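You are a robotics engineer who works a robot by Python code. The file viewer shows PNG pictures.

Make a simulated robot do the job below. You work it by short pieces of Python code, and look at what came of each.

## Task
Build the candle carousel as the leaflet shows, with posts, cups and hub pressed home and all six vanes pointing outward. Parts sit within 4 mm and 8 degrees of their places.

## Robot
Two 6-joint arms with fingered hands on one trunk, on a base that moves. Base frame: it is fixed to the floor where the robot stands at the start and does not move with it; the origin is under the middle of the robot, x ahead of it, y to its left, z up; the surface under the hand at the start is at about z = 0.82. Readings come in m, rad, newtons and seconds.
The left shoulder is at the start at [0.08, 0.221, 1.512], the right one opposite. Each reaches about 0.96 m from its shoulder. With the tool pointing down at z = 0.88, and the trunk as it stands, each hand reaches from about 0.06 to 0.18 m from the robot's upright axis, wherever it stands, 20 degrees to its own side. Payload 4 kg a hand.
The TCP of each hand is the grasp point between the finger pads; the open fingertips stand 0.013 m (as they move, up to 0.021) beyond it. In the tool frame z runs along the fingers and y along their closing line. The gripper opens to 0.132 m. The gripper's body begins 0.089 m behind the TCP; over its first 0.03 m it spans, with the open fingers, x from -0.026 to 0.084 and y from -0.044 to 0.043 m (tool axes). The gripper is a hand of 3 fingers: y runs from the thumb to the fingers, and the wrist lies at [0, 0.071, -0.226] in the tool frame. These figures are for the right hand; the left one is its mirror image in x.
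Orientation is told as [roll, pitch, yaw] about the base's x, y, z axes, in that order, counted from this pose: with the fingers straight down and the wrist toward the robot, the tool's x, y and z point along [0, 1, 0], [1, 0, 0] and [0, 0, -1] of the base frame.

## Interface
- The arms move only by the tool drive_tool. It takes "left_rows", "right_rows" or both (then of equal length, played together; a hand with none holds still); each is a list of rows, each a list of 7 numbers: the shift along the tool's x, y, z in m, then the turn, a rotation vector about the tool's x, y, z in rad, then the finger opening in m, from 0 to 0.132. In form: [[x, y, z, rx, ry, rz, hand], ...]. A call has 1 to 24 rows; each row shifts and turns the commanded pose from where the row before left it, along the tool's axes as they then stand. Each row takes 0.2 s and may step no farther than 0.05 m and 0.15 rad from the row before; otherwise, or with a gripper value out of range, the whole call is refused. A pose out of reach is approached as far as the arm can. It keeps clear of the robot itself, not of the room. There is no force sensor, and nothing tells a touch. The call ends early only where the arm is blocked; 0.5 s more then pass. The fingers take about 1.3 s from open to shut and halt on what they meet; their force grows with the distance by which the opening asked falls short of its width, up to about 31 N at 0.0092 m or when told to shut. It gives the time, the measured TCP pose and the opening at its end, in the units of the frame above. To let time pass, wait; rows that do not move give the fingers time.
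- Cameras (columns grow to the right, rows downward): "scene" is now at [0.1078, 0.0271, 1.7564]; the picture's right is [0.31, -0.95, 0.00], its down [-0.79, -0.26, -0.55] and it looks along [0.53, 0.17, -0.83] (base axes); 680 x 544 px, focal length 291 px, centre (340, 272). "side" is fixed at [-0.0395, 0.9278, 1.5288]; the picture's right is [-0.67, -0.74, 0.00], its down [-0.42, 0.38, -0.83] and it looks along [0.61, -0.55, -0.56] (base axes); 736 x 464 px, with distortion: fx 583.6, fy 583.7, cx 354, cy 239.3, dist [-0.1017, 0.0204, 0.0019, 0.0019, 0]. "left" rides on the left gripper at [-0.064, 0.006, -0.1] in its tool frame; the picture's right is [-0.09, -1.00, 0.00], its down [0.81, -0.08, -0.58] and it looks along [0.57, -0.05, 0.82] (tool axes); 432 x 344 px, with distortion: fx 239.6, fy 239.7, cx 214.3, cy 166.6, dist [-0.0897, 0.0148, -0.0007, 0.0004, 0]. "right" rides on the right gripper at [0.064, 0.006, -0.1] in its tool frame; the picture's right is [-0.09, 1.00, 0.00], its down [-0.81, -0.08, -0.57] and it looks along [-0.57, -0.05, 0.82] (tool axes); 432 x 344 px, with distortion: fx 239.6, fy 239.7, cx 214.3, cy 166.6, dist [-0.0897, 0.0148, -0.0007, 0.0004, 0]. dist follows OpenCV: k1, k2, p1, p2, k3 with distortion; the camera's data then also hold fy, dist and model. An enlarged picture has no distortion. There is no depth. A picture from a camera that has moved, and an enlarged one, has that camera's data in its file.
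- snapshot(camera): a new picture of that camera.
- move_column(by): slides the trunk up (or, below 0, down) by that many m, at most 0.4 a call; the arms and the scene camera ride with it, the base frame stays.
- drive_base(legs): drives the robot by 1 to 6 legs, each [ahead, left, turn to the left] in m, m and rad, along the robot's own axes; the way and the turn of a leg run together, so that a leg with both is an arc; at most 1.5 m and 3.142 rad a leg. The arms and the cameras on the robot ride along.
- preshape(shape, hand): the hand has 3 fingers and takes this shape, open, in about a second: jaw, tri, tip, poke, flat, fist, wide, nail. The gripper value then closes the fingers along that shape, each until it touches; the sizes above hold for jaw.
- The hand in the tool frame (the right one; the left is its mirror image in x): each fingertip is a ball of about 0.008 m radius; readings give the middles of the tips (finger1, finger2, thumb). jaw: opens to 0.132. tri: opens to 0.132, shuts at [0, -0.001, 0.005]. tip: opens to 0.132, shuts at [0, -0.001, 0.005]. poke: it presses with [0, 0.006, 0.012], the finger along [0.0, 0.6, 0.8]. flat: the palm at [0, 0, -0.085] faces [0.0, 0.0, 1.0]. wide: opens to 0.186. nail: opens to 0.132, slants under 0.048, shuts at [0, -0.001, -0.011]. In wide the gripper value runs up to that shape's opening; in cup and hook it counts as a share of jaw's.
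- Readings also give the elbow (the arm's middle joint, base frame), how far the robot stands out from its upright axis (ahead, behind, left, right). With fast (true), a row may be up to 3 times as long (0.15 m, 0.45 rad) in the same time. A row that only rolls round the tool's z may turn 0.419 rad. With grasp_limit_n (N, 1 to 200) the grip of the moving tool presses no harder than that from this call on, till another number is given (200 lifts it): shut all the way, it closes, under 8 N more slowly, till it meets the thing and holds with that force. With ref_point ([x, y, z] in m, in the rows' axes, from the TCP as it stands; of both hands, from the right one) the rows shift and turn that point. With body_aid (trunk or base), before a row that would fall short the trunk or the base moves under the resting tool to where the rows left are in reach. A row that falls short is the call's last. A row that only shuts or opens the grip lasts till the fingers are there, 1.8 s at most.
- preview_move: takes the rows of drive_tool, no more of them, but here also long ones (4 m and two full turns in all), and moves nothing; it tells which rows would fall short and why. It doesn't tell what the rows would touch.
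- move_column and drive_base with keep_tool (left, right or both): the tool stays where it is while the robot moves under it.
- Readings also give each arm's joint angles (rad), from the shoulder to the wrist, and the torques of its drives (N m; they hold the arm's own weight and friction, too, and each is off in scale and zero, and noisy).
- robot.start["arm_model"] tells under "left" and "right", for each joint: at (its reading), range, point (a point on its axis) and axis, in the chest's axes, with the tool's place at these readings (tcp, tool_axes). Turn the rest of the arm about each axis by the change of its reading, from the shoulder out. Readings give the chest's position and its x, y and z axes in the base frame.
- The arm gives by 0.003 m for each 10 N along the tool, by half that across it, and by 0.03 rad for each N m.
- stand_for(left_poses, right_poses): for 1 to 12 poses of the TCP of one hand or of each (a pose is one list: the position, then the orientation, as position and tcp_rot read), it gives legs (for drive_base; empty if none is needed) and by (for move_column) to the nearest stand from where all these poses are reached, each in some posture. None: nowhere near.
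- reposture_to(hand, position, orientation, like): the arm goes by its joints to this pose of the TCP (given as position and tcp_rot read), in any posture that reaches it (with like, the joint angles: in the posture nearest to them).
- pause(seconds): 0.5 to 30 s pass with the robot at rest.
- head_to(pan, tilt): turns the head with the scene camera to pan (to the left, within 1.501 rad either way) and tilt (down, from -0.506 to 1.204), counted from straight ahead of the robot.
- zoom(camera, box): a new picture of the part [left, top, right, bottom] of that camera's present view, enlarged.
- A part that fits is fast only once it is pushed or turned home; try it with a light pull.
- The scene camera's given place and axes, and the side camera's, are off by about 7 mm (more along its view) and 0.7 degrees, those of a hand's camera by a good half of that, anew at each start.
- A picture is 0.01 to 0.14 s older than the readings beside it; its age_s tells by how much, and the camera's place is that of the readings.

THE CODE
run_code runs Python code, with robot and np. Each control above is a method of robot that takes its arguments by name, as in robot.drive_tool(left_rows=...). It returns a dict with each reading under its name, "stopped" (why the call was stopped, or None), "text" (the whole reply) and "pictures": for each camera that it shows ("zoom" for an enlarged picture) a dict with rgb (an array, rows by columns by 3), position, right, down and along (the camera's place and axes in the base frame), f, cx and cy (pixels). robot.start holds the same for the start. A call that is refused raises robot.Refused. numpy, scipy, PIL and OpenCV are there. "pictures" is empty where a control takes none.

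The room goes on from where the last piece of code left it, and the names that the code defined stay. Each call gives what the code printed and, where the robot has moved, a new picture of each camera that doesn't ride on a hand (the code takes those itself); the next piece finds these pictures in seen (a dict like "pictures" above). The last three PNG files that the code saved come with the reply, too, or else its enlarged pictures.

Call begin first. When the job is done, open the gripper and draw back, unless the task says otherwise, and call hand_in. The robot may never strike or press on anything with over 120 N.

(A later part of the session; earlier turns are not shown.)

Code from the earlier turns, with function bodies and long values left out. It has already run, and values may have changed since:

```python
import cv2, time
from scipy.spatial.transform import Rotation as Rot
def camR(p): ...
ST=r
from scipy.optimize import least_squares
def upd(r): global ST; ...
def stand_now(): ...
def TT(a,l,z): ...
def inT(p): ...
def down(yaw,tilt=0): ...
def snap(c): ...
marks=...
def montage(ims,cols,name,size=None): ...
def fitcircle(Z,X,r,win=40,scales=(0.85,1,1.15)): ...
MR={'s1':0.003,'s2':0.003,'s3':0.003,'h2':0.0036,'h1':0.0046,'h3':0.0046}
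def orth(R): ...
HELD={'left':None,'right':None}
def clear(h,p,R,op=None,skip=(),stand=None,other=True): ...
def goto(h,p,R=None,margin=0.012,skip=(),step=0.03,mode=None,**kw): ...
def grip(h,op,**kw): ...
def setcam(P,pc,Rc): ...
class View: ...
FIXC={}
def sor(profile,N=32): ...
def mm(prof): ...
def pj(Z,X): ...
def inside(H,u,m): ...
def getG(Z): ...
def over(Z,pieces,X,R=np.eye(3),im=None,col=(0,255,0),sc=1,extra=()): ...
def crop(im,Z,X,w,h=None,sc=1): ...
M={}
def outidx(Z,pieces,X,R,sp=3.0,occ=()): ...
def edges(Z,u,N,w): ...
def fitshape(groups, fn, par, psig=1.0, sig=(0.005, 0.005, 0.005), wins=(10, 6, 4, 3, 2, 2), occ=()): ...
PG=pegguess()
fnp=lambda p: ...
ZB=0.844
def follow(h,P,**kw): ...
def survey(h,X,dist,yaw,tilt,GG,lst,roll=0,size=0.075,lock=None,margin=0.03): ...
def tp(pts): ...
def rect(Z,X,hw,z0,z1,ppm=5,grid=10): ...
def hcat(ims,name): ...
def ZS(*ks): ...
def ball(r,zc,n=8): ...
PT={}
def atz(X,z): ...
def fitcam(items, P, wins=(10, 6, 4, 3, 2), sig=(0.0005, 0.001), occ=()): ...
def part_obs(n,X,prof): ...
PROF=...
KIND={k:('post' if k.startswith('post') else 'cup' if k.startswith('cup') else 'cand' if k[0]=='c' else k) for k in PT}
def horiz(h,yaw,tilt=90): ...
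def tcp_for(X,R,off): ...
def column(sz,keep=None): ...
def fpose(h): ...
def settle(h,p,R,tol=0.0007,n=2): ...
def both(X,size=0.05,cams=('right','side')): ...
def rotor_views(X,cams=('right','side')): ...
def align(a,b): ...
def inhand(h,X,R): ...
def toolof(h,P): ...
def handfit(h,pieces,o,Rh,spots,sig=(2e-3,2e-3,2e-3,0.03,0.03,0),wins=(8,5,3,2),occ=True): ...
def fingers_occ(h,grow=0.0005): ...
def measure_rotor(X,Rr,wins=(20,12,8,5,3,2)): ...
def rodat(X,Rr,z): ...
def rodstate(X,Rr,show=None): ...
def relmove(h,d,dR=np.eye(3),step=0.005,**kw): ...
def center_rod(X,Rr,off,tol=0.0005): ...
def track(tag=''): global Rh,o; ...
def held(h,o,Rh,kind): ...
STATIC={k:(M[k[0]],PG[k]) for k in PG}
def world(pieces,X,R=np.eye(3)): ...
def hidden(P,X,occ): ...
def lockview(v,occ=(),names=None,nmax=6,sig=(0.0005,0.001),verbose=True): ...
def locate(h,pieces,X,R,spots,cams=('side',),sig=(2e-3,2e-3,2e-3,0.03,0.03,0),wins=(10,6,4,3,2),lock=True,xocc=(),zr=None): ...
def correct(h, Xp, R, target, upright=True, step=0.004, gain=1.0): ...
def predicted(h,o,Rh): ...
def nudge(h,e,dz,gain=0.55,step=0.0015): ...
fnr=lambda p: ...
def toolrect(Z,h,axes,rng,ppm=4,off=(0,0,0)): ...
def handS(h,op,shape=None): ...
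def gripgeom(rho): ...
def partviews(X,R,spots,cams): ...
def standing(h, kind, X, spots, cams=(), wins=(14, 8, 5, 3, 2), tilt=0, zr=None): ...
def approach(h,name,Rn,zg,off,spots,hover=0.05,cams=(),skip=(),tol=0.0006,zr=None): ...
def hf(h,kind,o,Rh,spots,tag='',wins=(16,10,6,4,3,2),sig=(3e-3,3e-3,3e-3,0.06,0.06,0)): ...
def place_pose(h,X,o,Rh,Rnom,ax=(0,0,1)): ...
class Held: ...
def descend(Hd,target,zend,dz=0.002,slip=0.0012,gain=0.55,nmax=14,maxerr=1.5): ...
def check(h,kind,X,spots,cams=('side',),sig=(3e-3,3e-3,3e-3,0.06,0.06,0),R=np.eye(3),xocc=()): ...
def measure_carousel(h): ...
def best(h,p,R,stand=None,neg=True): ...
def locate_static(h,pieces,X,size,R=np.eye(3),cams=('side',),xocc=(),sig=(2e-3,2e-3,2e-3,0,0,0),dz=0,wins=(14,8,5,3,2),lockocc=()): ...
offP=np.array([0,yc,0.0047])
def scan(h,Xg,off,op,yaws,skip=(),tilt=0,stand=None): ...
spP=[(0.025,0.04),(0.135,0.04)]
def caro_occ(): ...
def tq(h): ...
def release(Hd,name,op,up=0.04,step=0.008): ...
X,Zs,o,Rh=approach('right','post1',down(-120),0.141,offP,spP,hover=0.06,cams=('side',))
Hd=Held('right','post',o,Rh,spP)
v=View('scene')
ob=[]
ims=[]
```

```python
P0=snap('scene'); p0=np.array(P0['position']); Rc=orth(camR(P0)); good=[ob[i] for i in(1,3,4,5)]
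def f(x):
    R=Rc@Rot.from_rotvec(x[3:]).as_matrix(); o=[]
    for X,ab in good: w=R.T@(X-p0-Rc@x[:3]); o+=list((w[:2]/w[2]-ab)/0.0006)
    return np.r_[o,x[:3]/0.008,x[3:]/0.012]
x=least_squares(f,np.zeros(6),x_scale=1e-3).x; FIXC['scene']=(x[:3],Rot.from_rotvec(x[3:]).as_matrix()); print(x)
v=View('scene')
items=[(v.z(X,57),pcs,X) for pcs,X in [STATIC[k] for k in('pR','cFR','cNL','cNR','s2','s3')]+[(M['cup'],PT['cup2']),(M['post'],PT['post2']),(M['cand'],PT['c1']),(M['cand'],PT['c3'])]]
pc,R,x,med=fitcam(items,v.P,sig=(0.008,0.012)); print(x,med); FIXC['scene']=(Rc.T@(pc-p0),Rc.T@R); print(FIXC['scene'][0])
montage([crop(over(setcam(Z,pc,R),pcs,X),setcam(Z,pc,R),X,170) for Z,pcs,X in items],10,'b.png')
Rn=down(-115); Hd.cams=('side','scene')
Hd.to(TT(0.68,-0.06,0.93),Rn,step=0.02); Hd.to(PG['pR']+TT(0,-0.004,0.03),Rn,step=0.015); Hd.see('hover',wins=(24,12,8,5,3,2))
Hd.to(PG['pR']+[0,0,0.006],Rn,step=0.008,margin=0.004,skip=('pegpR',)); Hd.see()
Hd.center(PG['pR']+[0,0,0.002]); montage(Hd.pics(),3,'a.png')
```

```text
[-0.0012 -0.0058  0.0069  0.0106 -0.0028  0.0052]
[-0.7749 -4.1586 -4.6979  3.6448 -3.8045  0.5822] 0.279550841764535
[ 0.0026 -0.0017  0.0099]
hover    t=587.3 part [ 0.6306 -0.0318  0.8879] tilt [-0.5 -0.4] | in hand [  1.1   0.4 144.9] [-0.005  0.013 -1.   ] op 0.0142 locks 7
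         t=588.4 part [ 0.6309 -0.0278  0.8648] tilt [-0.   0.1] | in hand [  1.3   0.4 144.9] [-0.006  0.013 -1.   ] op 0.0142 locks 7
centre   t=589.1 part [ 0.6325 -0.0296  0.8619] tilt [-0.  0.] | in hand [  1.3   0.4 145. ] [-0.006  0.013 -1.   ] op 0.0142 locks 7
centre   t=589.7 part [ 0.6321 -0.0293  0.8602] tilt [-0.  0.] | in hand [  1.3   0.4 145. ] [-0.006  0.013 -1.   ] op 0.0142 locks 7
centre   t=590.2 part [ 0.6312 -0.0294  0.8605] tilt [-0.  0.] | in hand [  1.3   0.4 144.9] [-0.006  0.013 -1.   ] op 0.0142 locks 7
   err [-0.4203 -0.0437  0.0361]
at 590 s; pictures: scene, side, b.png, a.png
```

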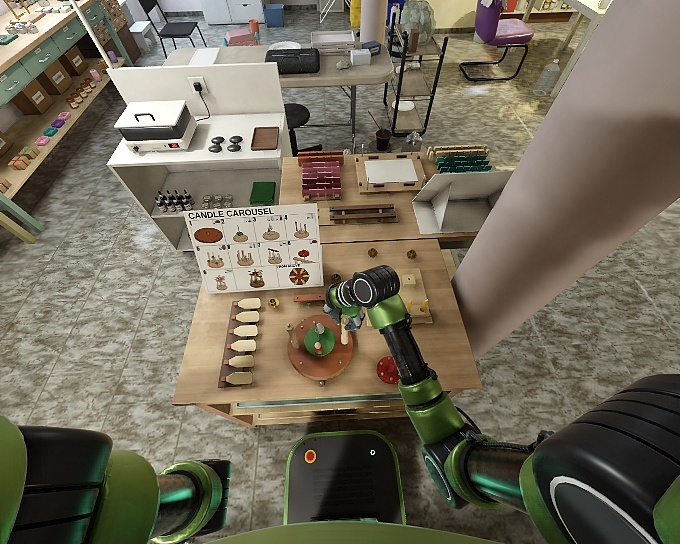

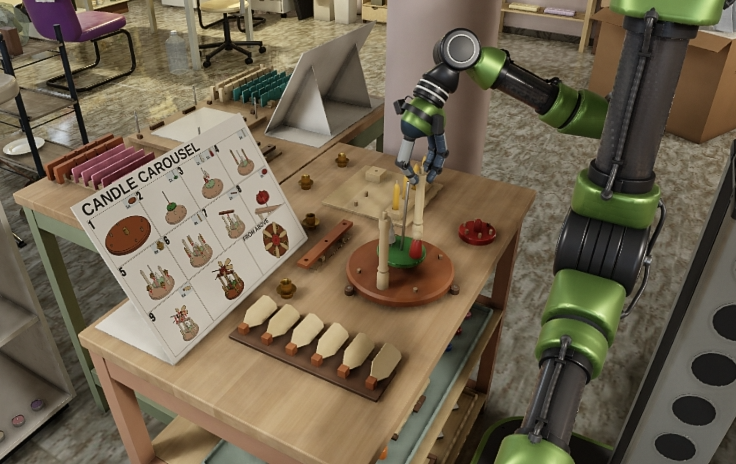

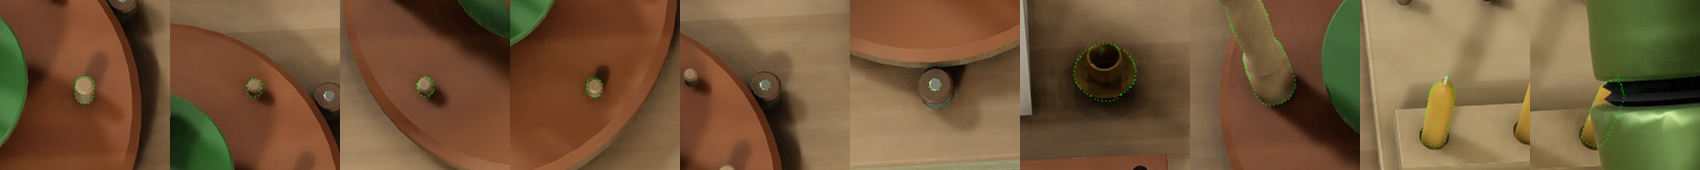

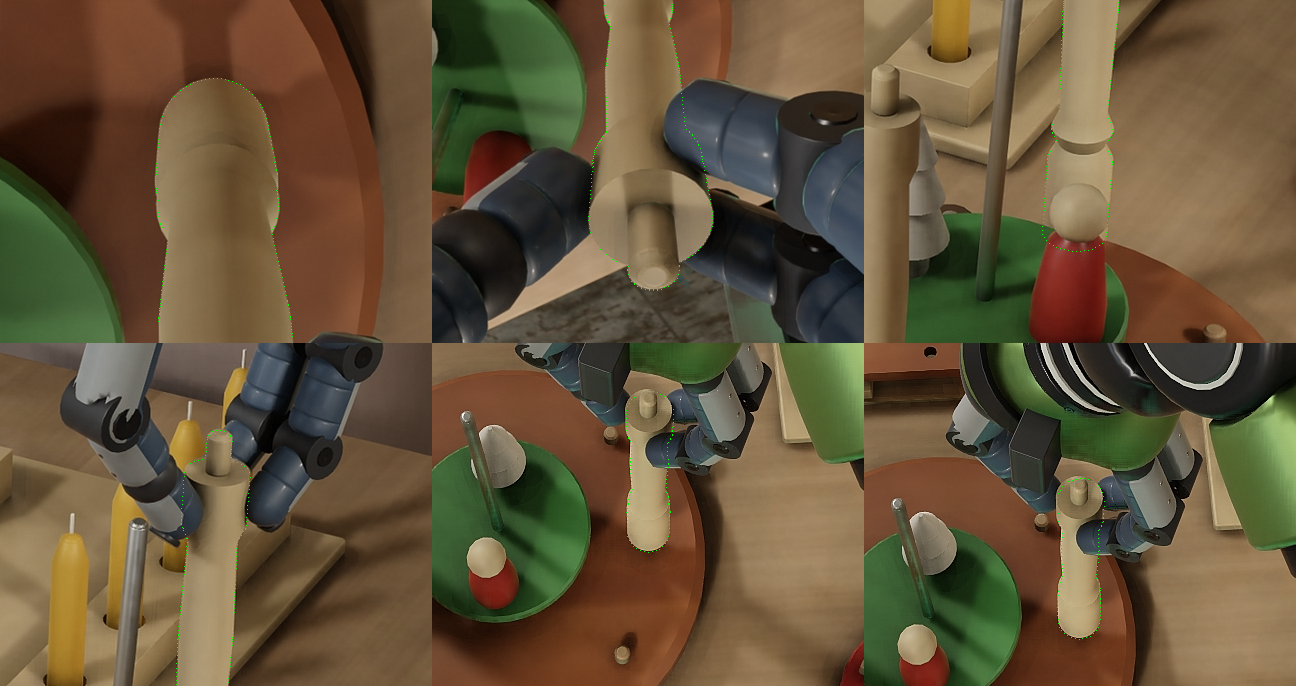

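```python
def press(Hd,target,n=7,dz=0.0015,maxslip=0.006):
    z0=Hd.t[2]; o0=Hd.o.copy(); over_=0
    for i in range(n):
        Hd.step(target,-dz,0.0); Hd.see('press'); over_=(i+1)*dz-(z0-Hd.t[2]); print('      overtravel mm %.1f'%(over_*1000),tq(Hd.h)[[1,3]])
        if np.linalg.norm(Hd.o-o0)>maxslip or over_>0.0075: break
    return over_
def pulltest(Hd,over_,opw,opl,lim=3,n=3):
    if over_>0.001: relmove(Hd.h,[0,0,over_],step=0.002)
    grip(Hd.h,opw); grip(Hd.h,opl,grasp_limit_n=lim); upd(robot.pause(seconds=0.5)); Hd.see('light'); z0=Hd.X[2]; t0=Hd.t[2]
    for i in range(n):
        relmove(Hd.h,[0,0,0.002],step=0.002); Hd.see('pull')
        if Hd.X[2]>z0+0.0012: break
    print('   hand rose %.1f mm, part rose %.1f mm'%((Hd.t[2]-t0)*1000,(Hd.X[2]-z0)*1000)); return Hd.X[2]-z0<0.001
Hd.cams=('side',)
print(descend(Hd,PG['pR'],0.8432,dz=0.003,slip=0.002))
ov=press(Hd,PG['pR']); ok=pulltest(Hd,ov,0.022,0.0135); print(ok)
montage(Hd.pics(),4,'a.png')
```

```text
down     t=591.1 part [ 0.6318 -0.0294  0.8582] tilt [0.2 0.1] | in hand [  1.    0.7 144.9] [-0.003  0.011 -1.   ] op 0.0141 locks 3
down     t=592.0 part [ 0.6293 -0.0302  0.8576] tilt [1.1 0.4] | in hand [ -0.9   2.4 144.2] [ 0.01  -0.001 -1.   ] op 0.0149 locks 3
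off
press    t=592.8 part [ 0.6293 -0.0301  0.8573] tilt [1.1 0.4] | in hand [ -0.8   3.  143.4] [ 0.012 -0.005 -1.   ] op 0.0147 locks 3
      overtravel mm 0.4 [5.03 4.98]
press    t=593.3 part [ 0.6294 -0.0302  0.8575] tilt [1.1 0.7] | in hand [ -0.7   3.5 143.2] [ 0.01 -0.01 -1.  ] op 0.0147 locks 3
      overtravel mm 1.8 [4.52 2.97]
press    t=593.8 part [ 0.6293 -0.03    0.8571] tilt [1.1 0.7] | in hand [ -0.8   3.1 142.2] [ 0.009 -0.008 -1.   ] op 0.0148 locks 3
      overtravel mm 1.9 [3.02 3.94]
press    t=594.5 part [ 0.6294 -0.0301  0.8575] tilt [1.  0.8] | in hand [ -0.4   3.4 141.2] [ 0.007 -0.007 -1.   ] op 0.0151 locks 3
      overtravel mm 2.9 [2.81 2.95]
press    t=595.1 part [ 0.6294 -0.0301  0.8573] tilt [0.9 0.6] | in hand [ -0.5   3.1 140.6] [ 0.008 -0.005 -1.   ] op 0.0155 locks 3
      overtravel mm 3.6 [1.42 2.73]
press    t=595.5 part [ 0.6294 -0.0301  0.8572] tilt [0.9 0.5] | in hand [ -0.6   2.9 140.5] [ 0.008 -0.003 -1.   ] op 0.016 locks 3
      overtravel mm 4.8 [1.35 1.84]
press    t=596.1 part [ 0.6293 -0.0299  0.8571] tilt [1.3 0.4] | in hand [ -1.    3.1 136.6] [ 0.014 -0.004 -1.   ] op 0.016 locks 3
      overtravel mm 2.3 [3.85 3.91]
light    t=598.8 part [ 0.6293 -0.0319  0.8577] tilt [1. 1.] | in hand [ -0.2   3.6 133.8] [ 0.004 -0.009 -1.   ] op 0.0156 locks 3
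pull     t=599.4 part [ 0.6291 -0.032   0.8601] tilt [1.  0.9] | in hand [ -0.1   3.6 133.4] [ 0.005 -0.009 -1.   ] op 0.0156 locks 3
   hand rose 2.1 mm, part rose 2.4 mm
False
at 599 s; pictures: scene, side, a.png
```

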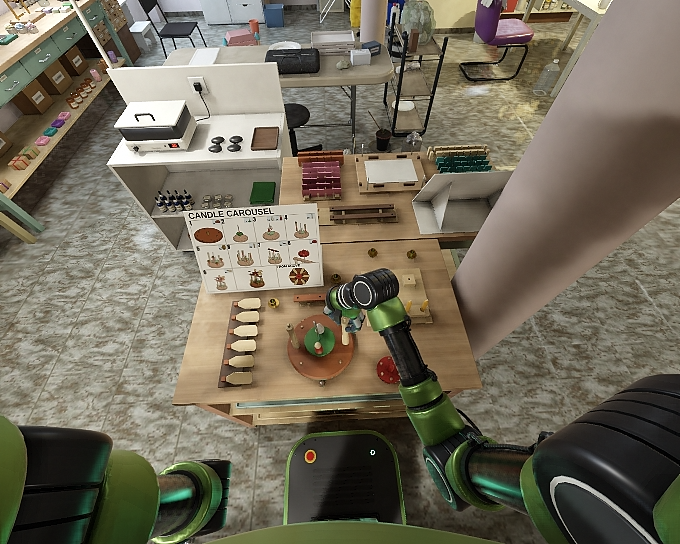

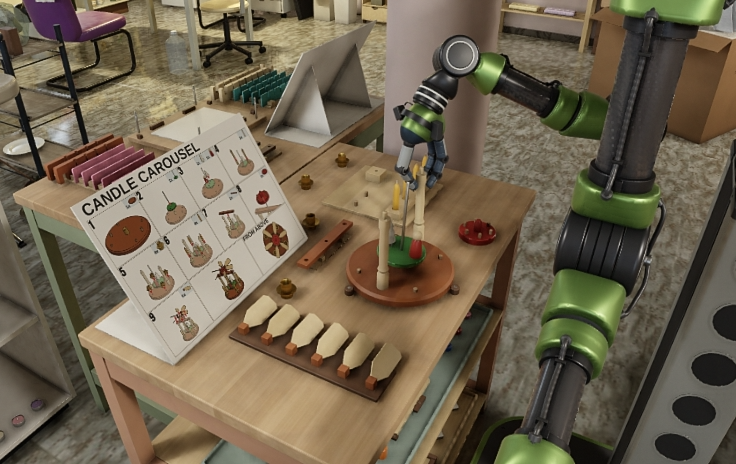

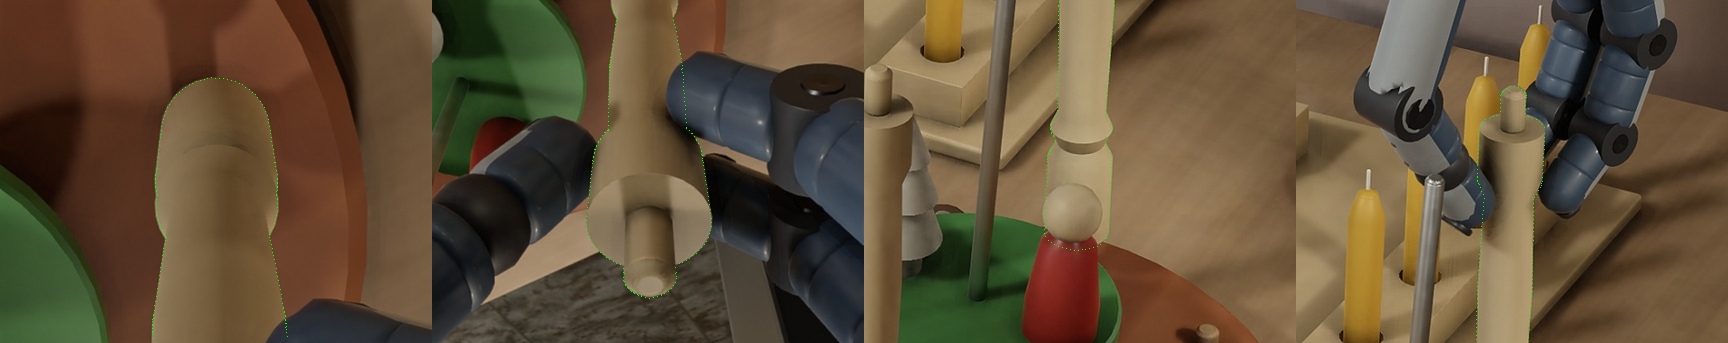

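```python
grip('right',0.0095,grasp_limit_n=12); upd(robot.pause(seconds=0.7)); Hd.cams=('side','scene'); Hd.see('firm',wins=(24,12,8,5,3,2))
relmove('right',TT(0,0,0.012),step=0.003); relmove('right',TT(-0.02,-0.012,0.01),step=0.005); Hd.see('aside',wins=(24,12,8,5,3,2))
X,_,ims=locate_static('right',M['p'],PG['pR'],0.015,cams=('scene',),xocc=world(M['post'],Hd.X,Hd.R),lockocc=Hd.xocc,dz=-0.006); print(inT(X-PG['pR'])*1000)
hcat(ims+Hd.pics()[:2],'a.png')
```

```text
firm     t=600.6 part [ 0.6253 -0.0384  0.8626] tilt [2.5 3.2] | in hand [ -1.   11.1 131.2] [ 0.012 -0.056 -0.998] op 0.0143 locks 7
aside    t=603.2 part [ 0.6058 -0.0493  0.8848] tilt [2.5 3.4] | in hand [ -1.1  11.1 131.3] [ 0.012 -0.056 -0.998] op 0.0143 locks 8
  fit [ 0.6317 -0.0293  0.8587] axis [0. 0. 1.] n [107, 38] med px 0.24
[0.0474 0.0141 0.2067]
at 603 s; pictures: scene, side, a.png
```

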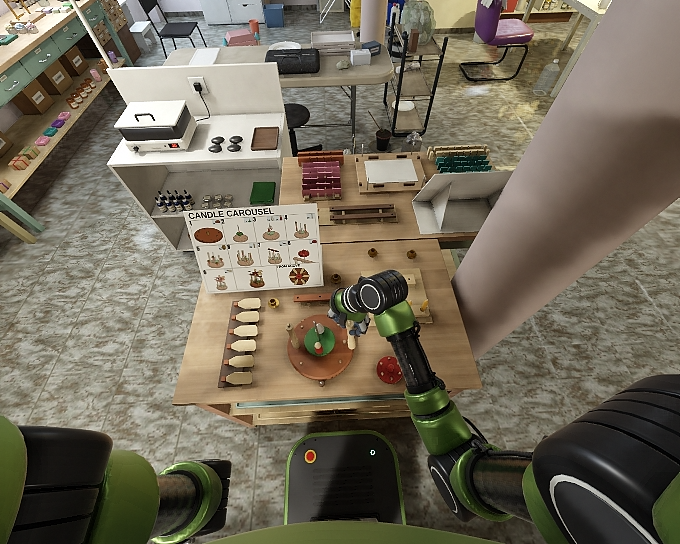

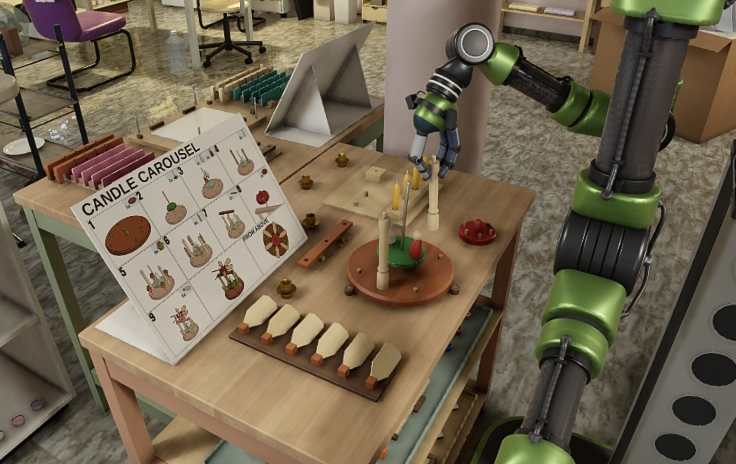

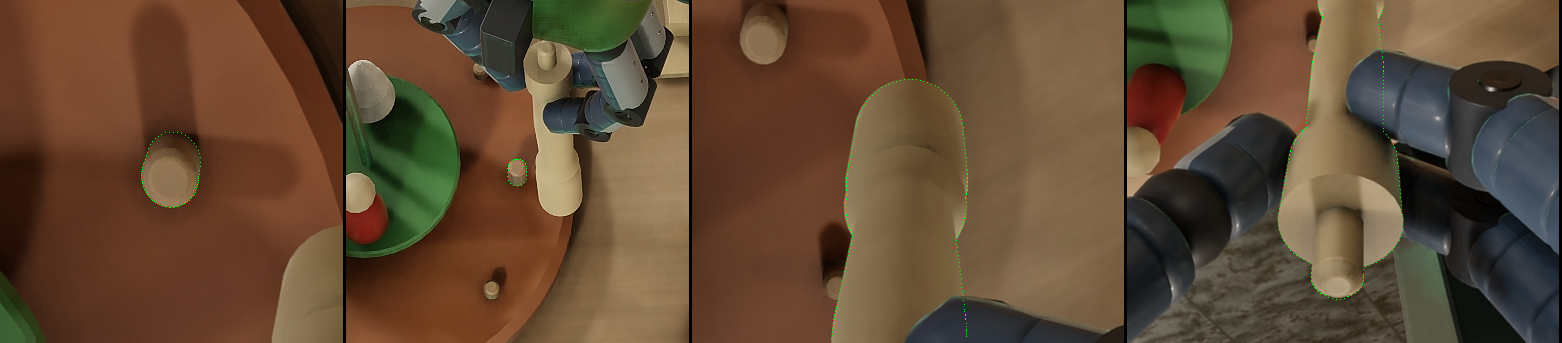

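```python
def enter(Hd,target,ztop,depth=0.004,tries=3,ax=(0,0,1),dz=0.0011,hover=0.0012,maxerr=1.3,slip=0.0012):
    # ztop: part z at which it first meets the peg
    tg=np.array([target[0],target[1],ztop+hover])
    for k in range(tries):
        Hd.center(tg,ax,tol=0.4,ztol=0.6)
        if np.hypot(*Hd.err(tg)[:2])>0.7: continue
        s=descend(Hd,tg,ztop-depth,dz=dz,slip=slip,gain=0.45,maxerr=maxerr); print('   entry',s)
        if s=='there': return True
        relmove(Hd.h,[0,0,max(0.003,ztop+0.003-Hd.X[2]+0.001)],step=0.002); Hd.see('backoff')
    return False
Hd.to(PG['pR']+[0,0,0.012],Rn,step=0.008,margin=0.004,skip=('pegpR',)); Hd.see()
Hd.cams=('side',); ok=enter(Hd,PG['pR'],0.8575); print(ok); montage(Hd.pics(),4,'a.png')
```

```text
t=604.3 part [ 0.628  -0.0289  0.8697] tilt [1.4 0.3] | in hand [ -3.5  12.7 131.5] [ 0.028 -0.071 -0.997] op 0.0145 locks 7
centre   t=605.5 part [ 0.6297 -0.0295  0.8622] tilt [ 0.5 -0. ] | in hand [ -4.1  12.8 130.7] [ 0.036 -0.072 -0.997] op 0.0145 locks 4
centre   t=606.0 part [ 0.6319 -0.0297  0.86  ] tilt [0.2 0. ] | in hand [ -3.7  12.9 131.2] [ 0.031 -0.072 -0.997] op 0.0145 locks 4
centre   t=606.6 part [ 0.6322 -0.0289  0.8586] tilt [0.1 0. ] | in hand [ -3.6  12.9 131.1] [ 0.031 -0.072 -0.997] op 0.0145 locks 4
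centre   t=607.1 part [ 0.6309 -0.0298  0.858 ] tilt [0.3 0. ] | in hand [ -3.6  12.9 130.9] [ 0.032 -0.072 -0.997] op 0.0145 locks 4
centre   t=607.8 part [ 0.632  -0.0291  0.8584] tilt [0.2 0. ] | in hand [ -3.7  12.9 131.2] [ 0.031 -0.072 -0.997] op 0.0145 locks 4
centre   t=608.1 part [ 0.6319 -0.0293  0.8588] tilt [0.2 0.1] | in hand [ -3.7  12.9 131.2] [ 0.031 -0.072 -0.997] op 0.0145 locks 4
   err [0.2805 0.0297 0.1234]
down     t=608.7 part [ 0.6319 -0.0293  0.8582] tilt [0.2 0.1] | in hand [ -3.7  12.9 131.3] [ 0.03  -0.072 -0.997] op 0.0145 locks 4
down     t=609.7 part [ 0.633  -0.0312  0.8577] tilt [-0.4  0.8] | in hand [ -1.7  13.8 130.6] [ 0.017 -0.08  -0.997] op 0.0146 locks 4
   entry off
backoff  t=610.6 part [ 0.6332 -0.0325  0.8592] tilt [-0.4  1.2] | in hand [ -1.3  14.6 130.7] [ 0.013 -0.087 -0.996] op 0.0146 locks 4
centre   t=611.2 part [ 0.6317 -0.0302  0.8593] tilt [0.1 0.2] | in hand [ -1.2  14.6 130.6] [ 0.013 -0.087 -0.996] op 0.0146 locks 3
centre   t=611.8 part [ 0.6314 -0.0294  0.8592] tilt [0.1 0.3] | in hand [ -1.3  14.7 130.9] [ 0.012 -0.087 -0.996] op 0.0146 locks 3
   err [-0.2889 -0.0594  0.507 ]
down     t=612.0 part [ 0.6314 -0.0292  0.8592] tilt [0.1 0.3] | in hand [ -1.3  14.7 130.9] [ 0.012 -0.087 -0.996] op 0.0146 locks 3
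down     t=612.6 part [ 0.6325 -0.0294  0.8568] tilt [ 0. -0.] | in hand [ -1.2  14.6 130.3] [ 0.015 -0.086 -0.996] op 0.0146 locks 3
down     t=613.2 part [ 0.6313 -0.0295  0.8554] tilt [0.  0.2] | in hand [ -1.   14.4 130.7] [ 0.01  -0.085 -0.996] op 0.0146 locks 3
down     t=613.5 part [ 0.6313 -0.0295  0.855 ] tilt [-0.1  0.3] | in hand [ -1.1  14.4 131.2] [ 0.008 -0.085 -0.996] op 0.0146 locks 3
down     t=614.3 part [ 0.6315 -0.0296  0.8532] tilt [0.1 0.1] | in hand [ -1.3  14.3 130.6] [ 0.014 -0.084 -0.996] op 0.0146 locks 3
   entry there
True
at 614 s; pictures: scene, side, a.png
```

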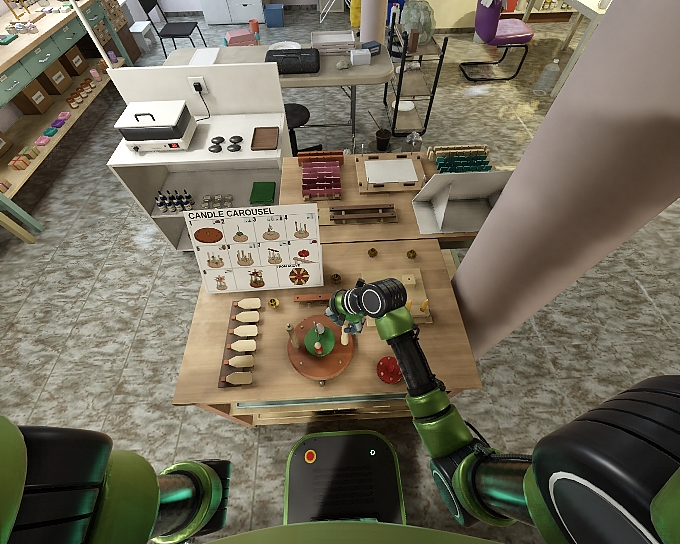

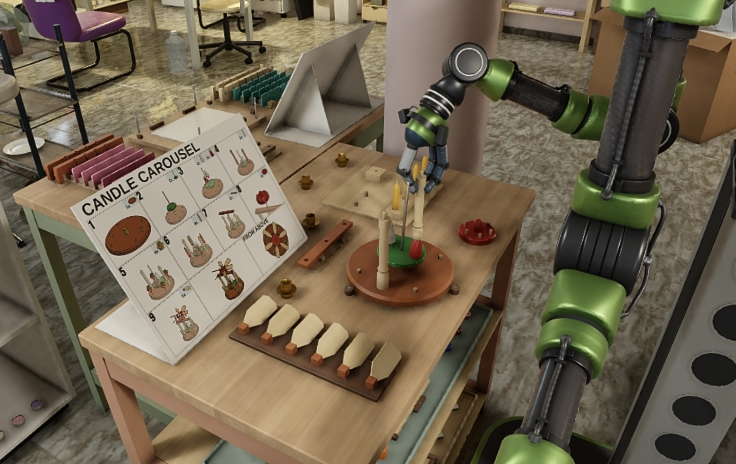

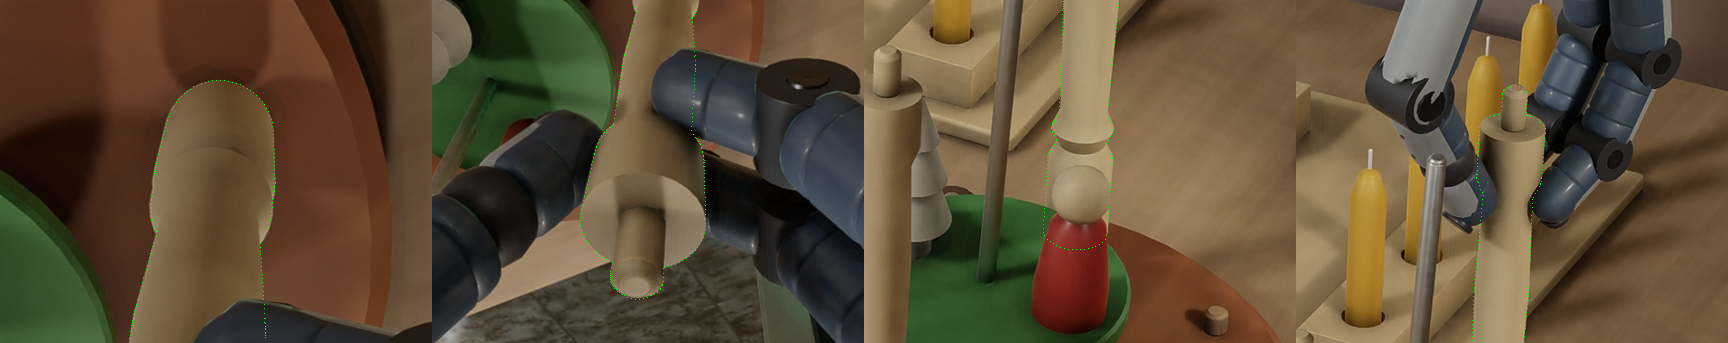

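```python
s=descend(Hd,PG['pR'],0.8432,dz=0.0025,slip=0.003); print(s)
if Hd.X[2]<0.8455:
    ov=press(Hd,PG['pR'])
    if Hd.X[2]<0.8433: print(pulltest(Hd,ov,0.02,0.0095))
montage(Hd.pics(),4,'a.png')
```

```text
down     t=615.8 part [ 0.632  -0.0293  0.851 ] tilt [0.1 0.2] | in hand [ -1.4  14.8 130.6] [ 0.014 -0.087 -0.996] op 0.0146 locks 3
down     t=616.5 part [ 0.6318 -0.0295  0.8496] tilt [0.1 0. ] | in hand [ -1.2  14.5 130.3] [ 0.015 -0.085 -0.996] op 0.0146 locks 3
down     t=617.1 part [ 0.6317 -0.0288  0.8472] tilt [0.  0.2] | in hand [ -1.1  14.6 130.6] [ 0.012 -0.086 -0.996] op 0.0146 locks 3
down     t=617.8 part [ 0.6319 -0.0294  0.8453] tilt [0.3 0.3] | in hand [ -1.6  15.  130.5] [ 0.016 -0.089 -0.996] op 0.0146 locks 3
down     t=618.7 part [ 0.6311 -0.0291  0.8425] tilt [0.3 0.1] | in hand [ -1.7  14.6 130.6] [ 0.016 -0.086 -0.996] op 0.0146 locks 3
there
press    t=619.1 part [ 0.631  -0.0289  0.8421] tilt [ 0.3 -0. ] | in hand [ -1.8  14.4 130.5] [ 0.015 -0.085 -0.996] op 0.0145 locks 3
      overtravel mm 1.1 [5.44 5.46]
press    t=619.7 part [ 0.6314 -0.029   0.8421] tilt [0.1 0. ] | in hand [ -1.6  13.7 129.3] [ 0.014 -0.084 -0.996] op 0.0153 locks 3
      overtravel mm 1.3 [4.53 4.08]
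press    t=620.3 part [ 0.6313 -0.029   0.8426] tilt [ 0.1 -0.1] | in hand [ -1.7  13.2 128. ] [ 0.018 -0.082 -0.996] op 0.0147 locks 3
      overtravel mm 2.0 [4.6  4.57]
press    t=620.6 part [ 0.6313 -0.029   0.8426] tilt [ 0.1 -0.1] | in hand [ -1.6  13.  127.8] [ 0.018 -0.082 -0.996] op 0.0147 locks 3
      overtravel mm 3.2 [4.08 4.65]
press    t=621.1 part [ 0.6313 -0.029   0.8428] tilt [0.1 0.1] | in hand [ -1.5  12.9 126.9] [ 0.017 -0.082 -0.996] op 0.0147 locks 4
      overtravel mm 4.0 [2.61 3.77]
press    t=621.6 part [ 0.6313 -0.029   0.8428] tilt [ 0.2 -0. ] | in hand [ -1.6  13.  126.2] [ 0.018 -0.083 -0.996] op 0.0148 locks 3
      overtravel mm 4.8 [3.68 3.34]
press    t=621.8 part [ 0.6312 -0.0289  0.8426] tilt [ 0.2 -0. ] | in hand [ -1.7  13.  125.8] [ 0.019 -0.083 -0.996] op 0.0153 locks 3
      overtravel mm 5.8 [3.65 3.42]
light    t=625.5 part [ 0.6313 -0.0291  0.8427] tilt [0.2 0. ] | in hand [ -1.8  13.8 125.4] [ 0.015 -0.083 -0.996] op 0.0138 locks 3
pull     t=626.1 part [ 0.6314 -0.029   0.8425] tilt [ 0.1 -0.1] | in hand [ -1.4  14.  125.9] [ 0.015 -0.083 -0.996] op 0.0132 locks 3
pull     t=626.8 part [ 0.6315 -0.0292  0.8429] tilt [0.  0.1] | in hand [ -1.4  14.5 128. ] [ 0.013 -0.085 -0.996] op 0.0127 locks 3
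pull     t=627.3 part [ 0.6315 -0.0292  0.8433] tilt [ 0.1 -0.2] | in hand [ -1.4  14.4 128.3] [ 0.016 -0.085 -0.996] op 0.0123 locks 3
   hand rose 3.6 mm, part rose 0.6 mm
True
at 627 s; pictures: scene, side, a.png
```

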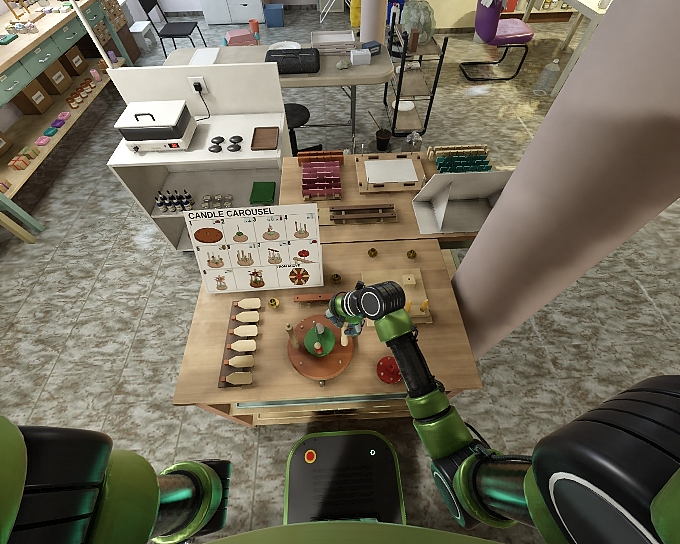

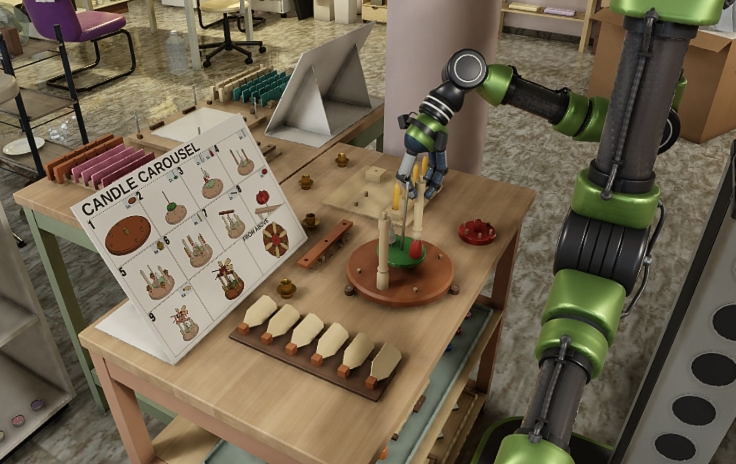

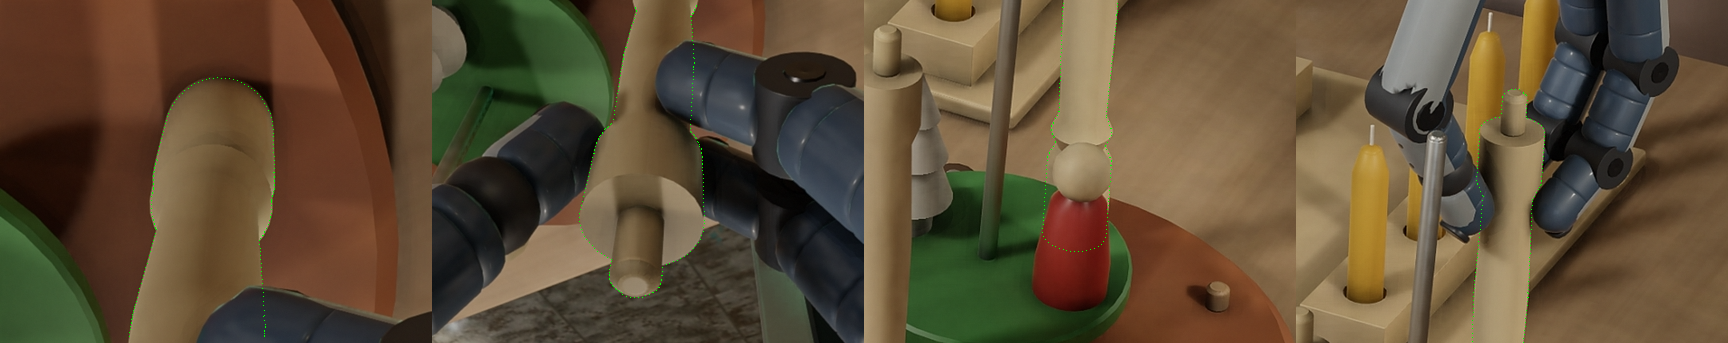

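```python
release(Hd,'post1',0.032,0.07); STATIC.pop('pR')
for k in('post1','post2'): X=atz(PG['pR' if k=='post1' else 'pL'],0.8427); PT[k]=X; part_obs(k,X,PROF['post'])
goto('right',TT(0.66,-0.12,1.1),down(-115))
op,yc=gripgeom(0.0186); offC=np.array([0,yc,0.0047]); print(op,yc)
x,y,hd,_=stand_now()
for k in('cFL','cFR','cNL','cNR'):
    for h,sz in(('right',1.5),('left',1.5)):
        s=1 if h=='right' else -1; print(k,h); scan(h,atz(PG[k],ZB+0.0265),offC,0.026,[s*a for a in range(120,-211,-30)],('peg'+k,),stand=(x,y,hd,sz))
```

```text
0.016211263138792408 0.0021943684306037943
cFL right
   120:0.35/3rotor#s 90:0.15/-12post2#0 60:0.07/-6post2#0 30:0.06/-6rotor#0 0:0.10/-3post2#0 -30:0.26/-4post2#0 -60:0.51/6post2#0 -90:0.81/-2rotor#0 -120:0.39/-6rotor#0 -150:0.09/-6rotor#0 -180:0.60/-9post2#0 -210:0.64/-9post2#0
cFL left
   -120:0.47/-13post2#0 -90:0.17/-5post2#0 -60:-0.07/-3rotor#s -30:-0.21/-4post2#0 0:-0.20/-3post2#0 30:-0.07/-6rotor#0 60:0.17/-6rotor#0 90:0.48/2post2#0 120:0.59/11post2#0 150:0.23/-9post2#0 180:0.25/-9post2#0 210:0.51/-6rotor#0
cFR right
   120:0.37/-13post1#0 90:0.10/-5post1#0 60:-0.09/2rotor#s 30:-0.16/-4post1#0 0:-0.11/-3post1#0 -30:0.06/-5rotor#0 -60:0.32/-6tree#1 -90:0.63/2post1#0 -120:0.58/11post1#0 -150:-0.07/-9post1#0 -180:0.48/-9post1#0 -210:0.52/-6rotor#0
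cFR left
   -120:0.36/8rotor#s -90:0.10/-12post1#0 -60:-0.08/-6tree#1 -30:-0.14/-5rotor#0 0:-0.08/-3post1#0 30:0.09/-4post1#0 60:0.35/6post1#0 90:0.67/-1rotor#0 120:0.59/-6rotor#0 150:-0.13/-6rotor#0 180:0.48/-9post1#0 210:0.54/-9post1#0
cNL right
   120:0.15/-7rotor#0 90:-0.08/2post2#0 60:-0.19/11post2#0 30:-0.18/-9post2#0 0:-0.03/-9post2#0 -30:0.22/-6rotor#0 -60:0.44/-13post2#0 -90:0.38/-5post2#0 -120:0.15/-0rotor#s -150:0.33/-4post2#0 -180:0.25/-3post2#0 -210:0.20/-7rotor#0
cNL left
   -120:0.36/6post2#0 -90:0.04/-3rotor#0 -60:-0.19/-6rotor#0 -30:-0.31/-6rotor#0 0:-0.27/-9post2#0 30:-0.10/-9post2#0 60:0.17/7rotor#s 90:0.50/-12post2#0 120:0.61/-7rotor#0 150:0.11/-7rotor#0 180:0.44/-3post2#0 210:0.67/-4post2#0
cNR right
   120:0.21/6post1#0 90:-0.06/-3rotor#0 60:-0.24/-6rotor#0 30:-0.29/-6rotor#0 0:-0.18/-9post1#0 -30:0.04/-9post1#0 -60:0.34/11post1#0 -90:0.54/-12post1#0 -120:0.48/-7rotor#0 -150:0.02/-6rotor#0 -180:0.71/-3post1#0 -210:0.53/-4post1#0
cNR left
   -120:0.19/-7rotor#0 -90:-0.07/2post1#0 -60:-0.24/11post1#0 -30:-0.27/-9post1#0 0:-0.16/-9post1#0 30:0.07/-6rotor#0 60:0.37/-13post1#0 90:0.52/-5post1#0 120:0.41/4rotor#s 150:0.09/-4post1#0 180:0.62/-3post1#0 210:0.44/-6rotor#0
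at 632 s; pictures: scene, side
```

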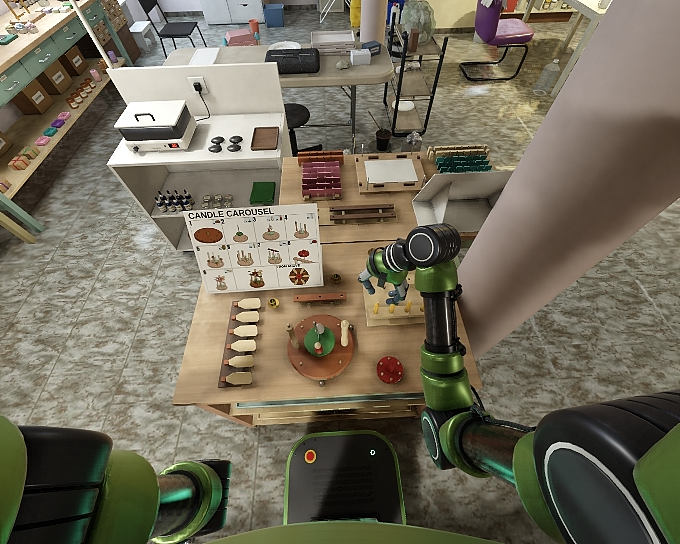

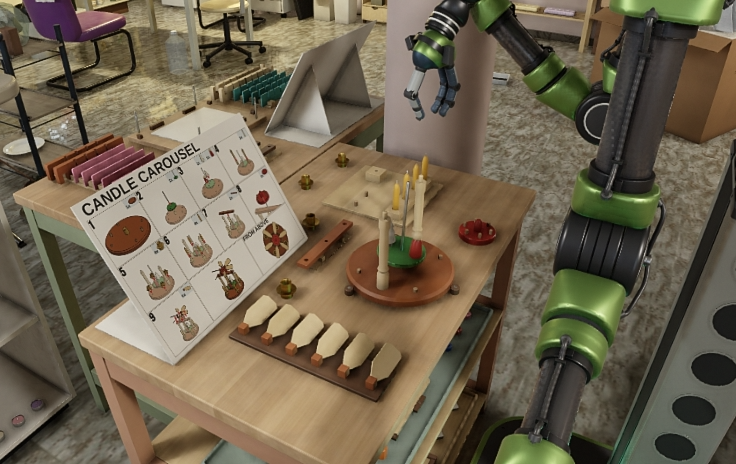

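```python
def scan2(h,Xg,off,op,yaws,skip=(),stand=None,tilt=0,thr=0.002):
    out=[]
    for y in yaws:
        R=down(y,tilt); p=tcp_for(Xg,R,off); c=clear(h,p,R,op,skip=skip,stand=stand,other=False)
        if c[0][0]>thr: out.append(f'{y}:{best(h,p,R,stand)[0]:.2f}/{c[0][0]*1000:.0f}{c[0][1][:7]},{c[1][0]*1000:.0f}{c[1][1][:7]}')
    print('  ',h,' '.join(out))
for k in('cFL','cFR','cNL','cNR'):
    print(k)
    for h in('right','left'):
        s=1 if h=='right' else -1; scan2(h,atz(PG[k],ZB+0.0265),offC,0.024,[s*a for a in range(140,-216,-5)],('peg'+k,),stand=(x,y,hd,1.56),thr=0.005)
```

```text
cFL
   right 115:0.52/9rotor#s,12rotor#s 110:0.44/9post2#0,16rotor#s -45:0.57/6post2#0,13post2#1 -50:0.60/7post2#0,14post2#1 -55:0.64/8post2#0,16post2#1 -60:0.68/6post2#0,14post2#1
   left -75:0.20/6rotor#0,11tree#0 -70:0.16/8rotor#s,10rotor#0 110:0.69/5post2#0,12post2#1 115:0.66/8post2#0,15post2#1 120:0.63/11post2#0,18base 125:0.61/7post2#0,18base
cFR
   right 75:0.18/7rotor#0,10tree#0 70:0.16/10rotor#0,13post1#0 65:0.14/7rotor#s,10rotor#s -110:0.68/5post1#0,12post1#1 -115:0.65/8post1#0,15post1#1 -120:0.62/11post1#0,18base -125:0.60/7post1#0,18base
   left -120:0.52/8rotor#s,11post1#0 -115:0.47/13post1#0,14rotor#s -110:0.43/9post1#0,16post1#1 45:0.38/6post1#0,13post1#1 50:0.42/7post1#0,14post1#1 55:0.46/8post1#0,16post1#1 60:0.51/6post1#0,14post1#1
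cNL
   right 70:0.04/5post2#0,12post2#1 65:0.03/8post2#0,15post2#1 60:0.02/11post2#0,18base 55:0.01/7post2#0,18base -110:0.36/8rotor#0,12rotor#s -115:0.34/6rotor#s,6rotor#s
   left -135:0.66/6post2#0,13post2#1 -130:0.60/7post2#0,14post2#1 -125:0.55/8post2#0,14rotor#0 -120:0.49/6post2#0,12rotor#0 60:0.30/7rotor#s,8rotor#s 65:0.35/13post2#0,14rotor#s 70:0.41/9post2#0,16post2#1
cNR
   right 135:0.41/6post1#0,13post1#1 130:0.39/7post1#0,14post1#1 125:0.37/8post1#0,15rotor#0 120:0.35/6post1#0,13rotor#0 -60:0.48/11post1#0,11rotor#s -65:0.48/13post1#0,18base -70:0.48/9post1#0,16post1#1
   left -70:-0.02/5post1#0,12post1#1 -65:-0.04/8post1#0,15post1#1 -60:-0.06/11post1#0,18base -55:-0.07/7post1#0,18base 110:0.56/8rotor#0,13post1#0 115:0.57/10rotor#s,10rotor#s
at 632 s; pictures: none, as the robot has not moved
```

```python
for sz in(1.3,1.36,1.42):
    st=(x,y,hd,sz); print(sz)
    for k in('cup1','cup2','cup3','cup4'): print(' ',k,end=''); scan('right',PT[k]+[0,0,0.0265],offC,0.034,(-75,-90,-105,-120,-135,-150),(k,),stand=st)
    print('  place',[round(float(best('right',atz(PG[k],z),down(yw),st)[0]),2) for k,yw in(('cFL',-55),('cFR',-120),('cNR',-65),('cNL',-110)) for z in (0.875,0.95)])
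goto('right',TT(0.80,-0.22,1.03),down(-130)); column(1.32,keep='right')
spC=[(0.016,0.034)]; grip('right',0.034)
X,Zs,o,Rh=approach('right','cup4',down(-135),0.0265,offC,spC,hover=0.04,cams=('side',))
hcat([over(Z,M['cup'],X) for Z in Zs]+[both(X+[0,0,0.03],0.06,('side',))[0]['rgb']],'a.png')
```

```text
1.3
  cup1   -75:0.53/-20vanes -90:0.65/-24rotor#s -105:0.54/-31rotor#s -120:0.26/-34rotor#s -135:-0.05/-35rotor#s -150:0.08/-27rotor#s
  cup2   -75:0.28/-5leaf1 -90:0.40/-16leaf2 -105:0.53/-14leaf2 -120:0.62/-9leaf2 -135:0.35/-1leaf2 -150:0.07/10leaf2
  cup3   -75:-9.00/17table -90:-9.00/17table -105:-9.00/17table -120:0.58/17table -135:0.71/17table -150:0.41/17table
  cup4   -75:-9.00/17table -90:-9.00/17table -105:-9.00/17table -120:0.60/17table -135:0.72/17table -150:0.63/17table
  place [0.04, -0.08, 0.39, 0.21, -0.05, -0.2, 0.21, 0.15]
1.36
  cup1   -75:0.68/-20vanes -90:0.79/-22vanes -105:0.62/-20vanes -120:0.31/-15vanes -135:-0.04/-10rotor#s -150:0.10/-6rotor#s
  cup2   -75:0.41/-5leaf1 -90:0.53/-16leaf2 -105:0.66/-14leaf2 -120:0.70/-9leaf2 -135:0.41/-1leaf2 -150:0.09/10leaf2
  cup3   -75:-9.00/17table -90:-9.00/17table -105:-9.00/17table -120:-9.00/17table -135:0.45/17table -150:0.49/17table
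  cup4   -75:-9.00/17table -90:-9.00/17table -105:-9.00/17table -120:-9.00/17table -135:0.52/17table -150:0.68/17table
  place [0.15, 0.01, 0.46, 0.37, 0.08, -0.08, 0.26, 0.2]
1.42
  cup1   -75:-9.00/-20vanes -90:0.56/-22vanes -105:0.70/-20vanes -120:0.38/-15vanes -135:-0.02/-9vanes -150:0.14/-1vanes
  cup2   -75:0.44/-5leaf1 -90:0.67/-16leaf2 -105:0.82/-14leaf2 -120:0.80/-9leaf2 -135:0.48/-1leaf2 -150:0.12/10leaf2
  cup3   -75:-9.00/17table -90:-9.00/17table -105:-9.00/17table -120:-9.00/17table -135:-9.00/17table -150:-9.00/17table
  cup4   -75:-9.00/17table -90:-9.00/17table -105:-9.00/17table -120:-9.00/17table -135:-9.00/17table -150:-9.00/17table
  place [0.28, 0.13, 0.53, 0.44, 0.21, 0.05, 0.31, 0.25]
  seen [ 0.9714 -0.3087  0.8194] shift [ 0.6863 -1.2209 -0.0516]
  grip err [-3.1028  0.1478 -1.4815] tool tilt [ 0.0041 -0.0015]
  grip err [-0.5776 -0.3361 -0.6335] tool tilt [ 0.0036 -0.0025]
  grip err [-0.6627  0.3385  0.4214] tool tilt [0.0038 0.0058]
  grip err [-0.2456  0.2148 -0.4877] tool tilt [0.0018 0.0053]
at 644 s; pictures: scene, side, a.png
```

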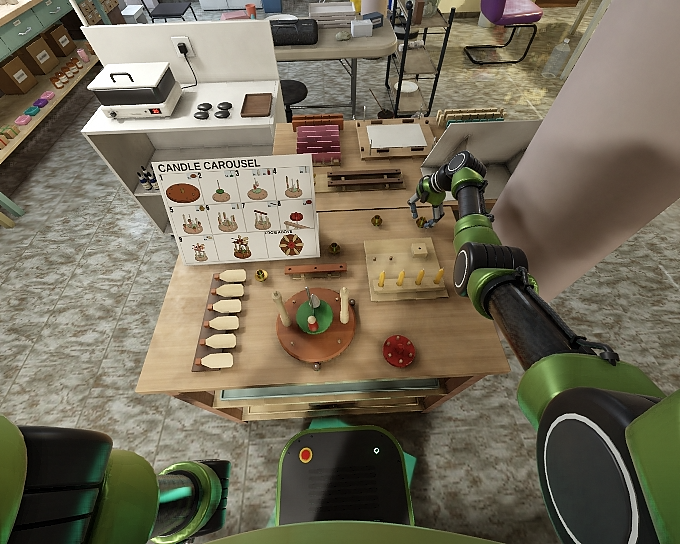

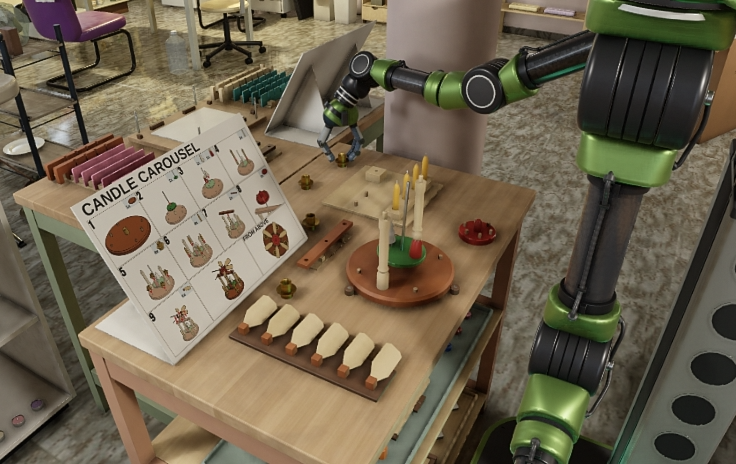

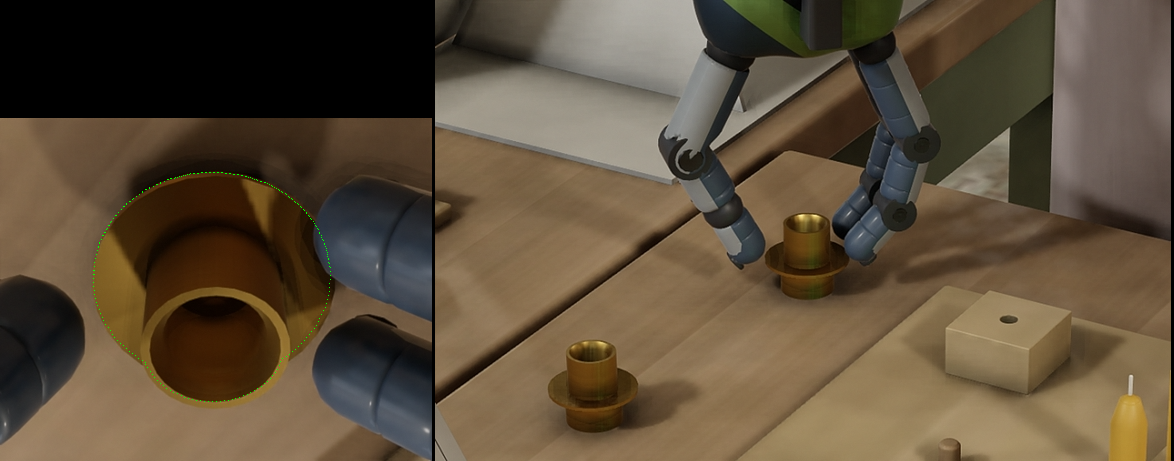

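```python
Zs,vs=partviews(X,np.eye(3),spC,('right','side'))
fnc=lambda p: sor(mm([(p[0],0),(p[0],p[1]),(p[2],p[1]),(p[2],p[1]+p[5]),(p[3],p[1]+p[5]),(p[3],p[4])]),N=48)
Z3=both(PT['cup3']+[0,0,0.016],0.03,('side',))
par,Xs=fitshape([(Zs+ZS('cup4'),atz(X,0.82)),(Z3+ZS('cup3'),atz(PT['cup3'],0.82)),(ZS('cup2')+both(PT['cup2']+[0,0,0.016],0.03,('side',)),atz(PT['cup2'],0.82))],fnc,[12,14,19,10.3,34.2,1.5],sig=(2e-3,2e-3,0.1e-3),wins=(6,4,3,2,2),occ=fingers_occ('right'))
M['cup']=fnc(par); CUPPAR=par
hcat([over(Zs[0],M['cup'],Xs[0],sc=1.5),crop(over(Zs[1],M['cup'],Xs[0],sc=3),Zs[1],Xs[0]+[0,0,0.016],450,sc=3),crop(over(Z3[0],M['cup'],Xs[1],sc=3),Z3[0],Xs[1]+[0,0,0.016],450,sc=3)],'a.png')
```

```text
par [11.98 14.36 18.97 10.3  32.03  0.99] med 0.30
    [ 0.9714 -0.3074  0.8192]
    [ 0.9876 -0.159   0.82  ]
    [ 0.8776 -0.0116  0.8204]
at 644 s; pictures: a.png
```

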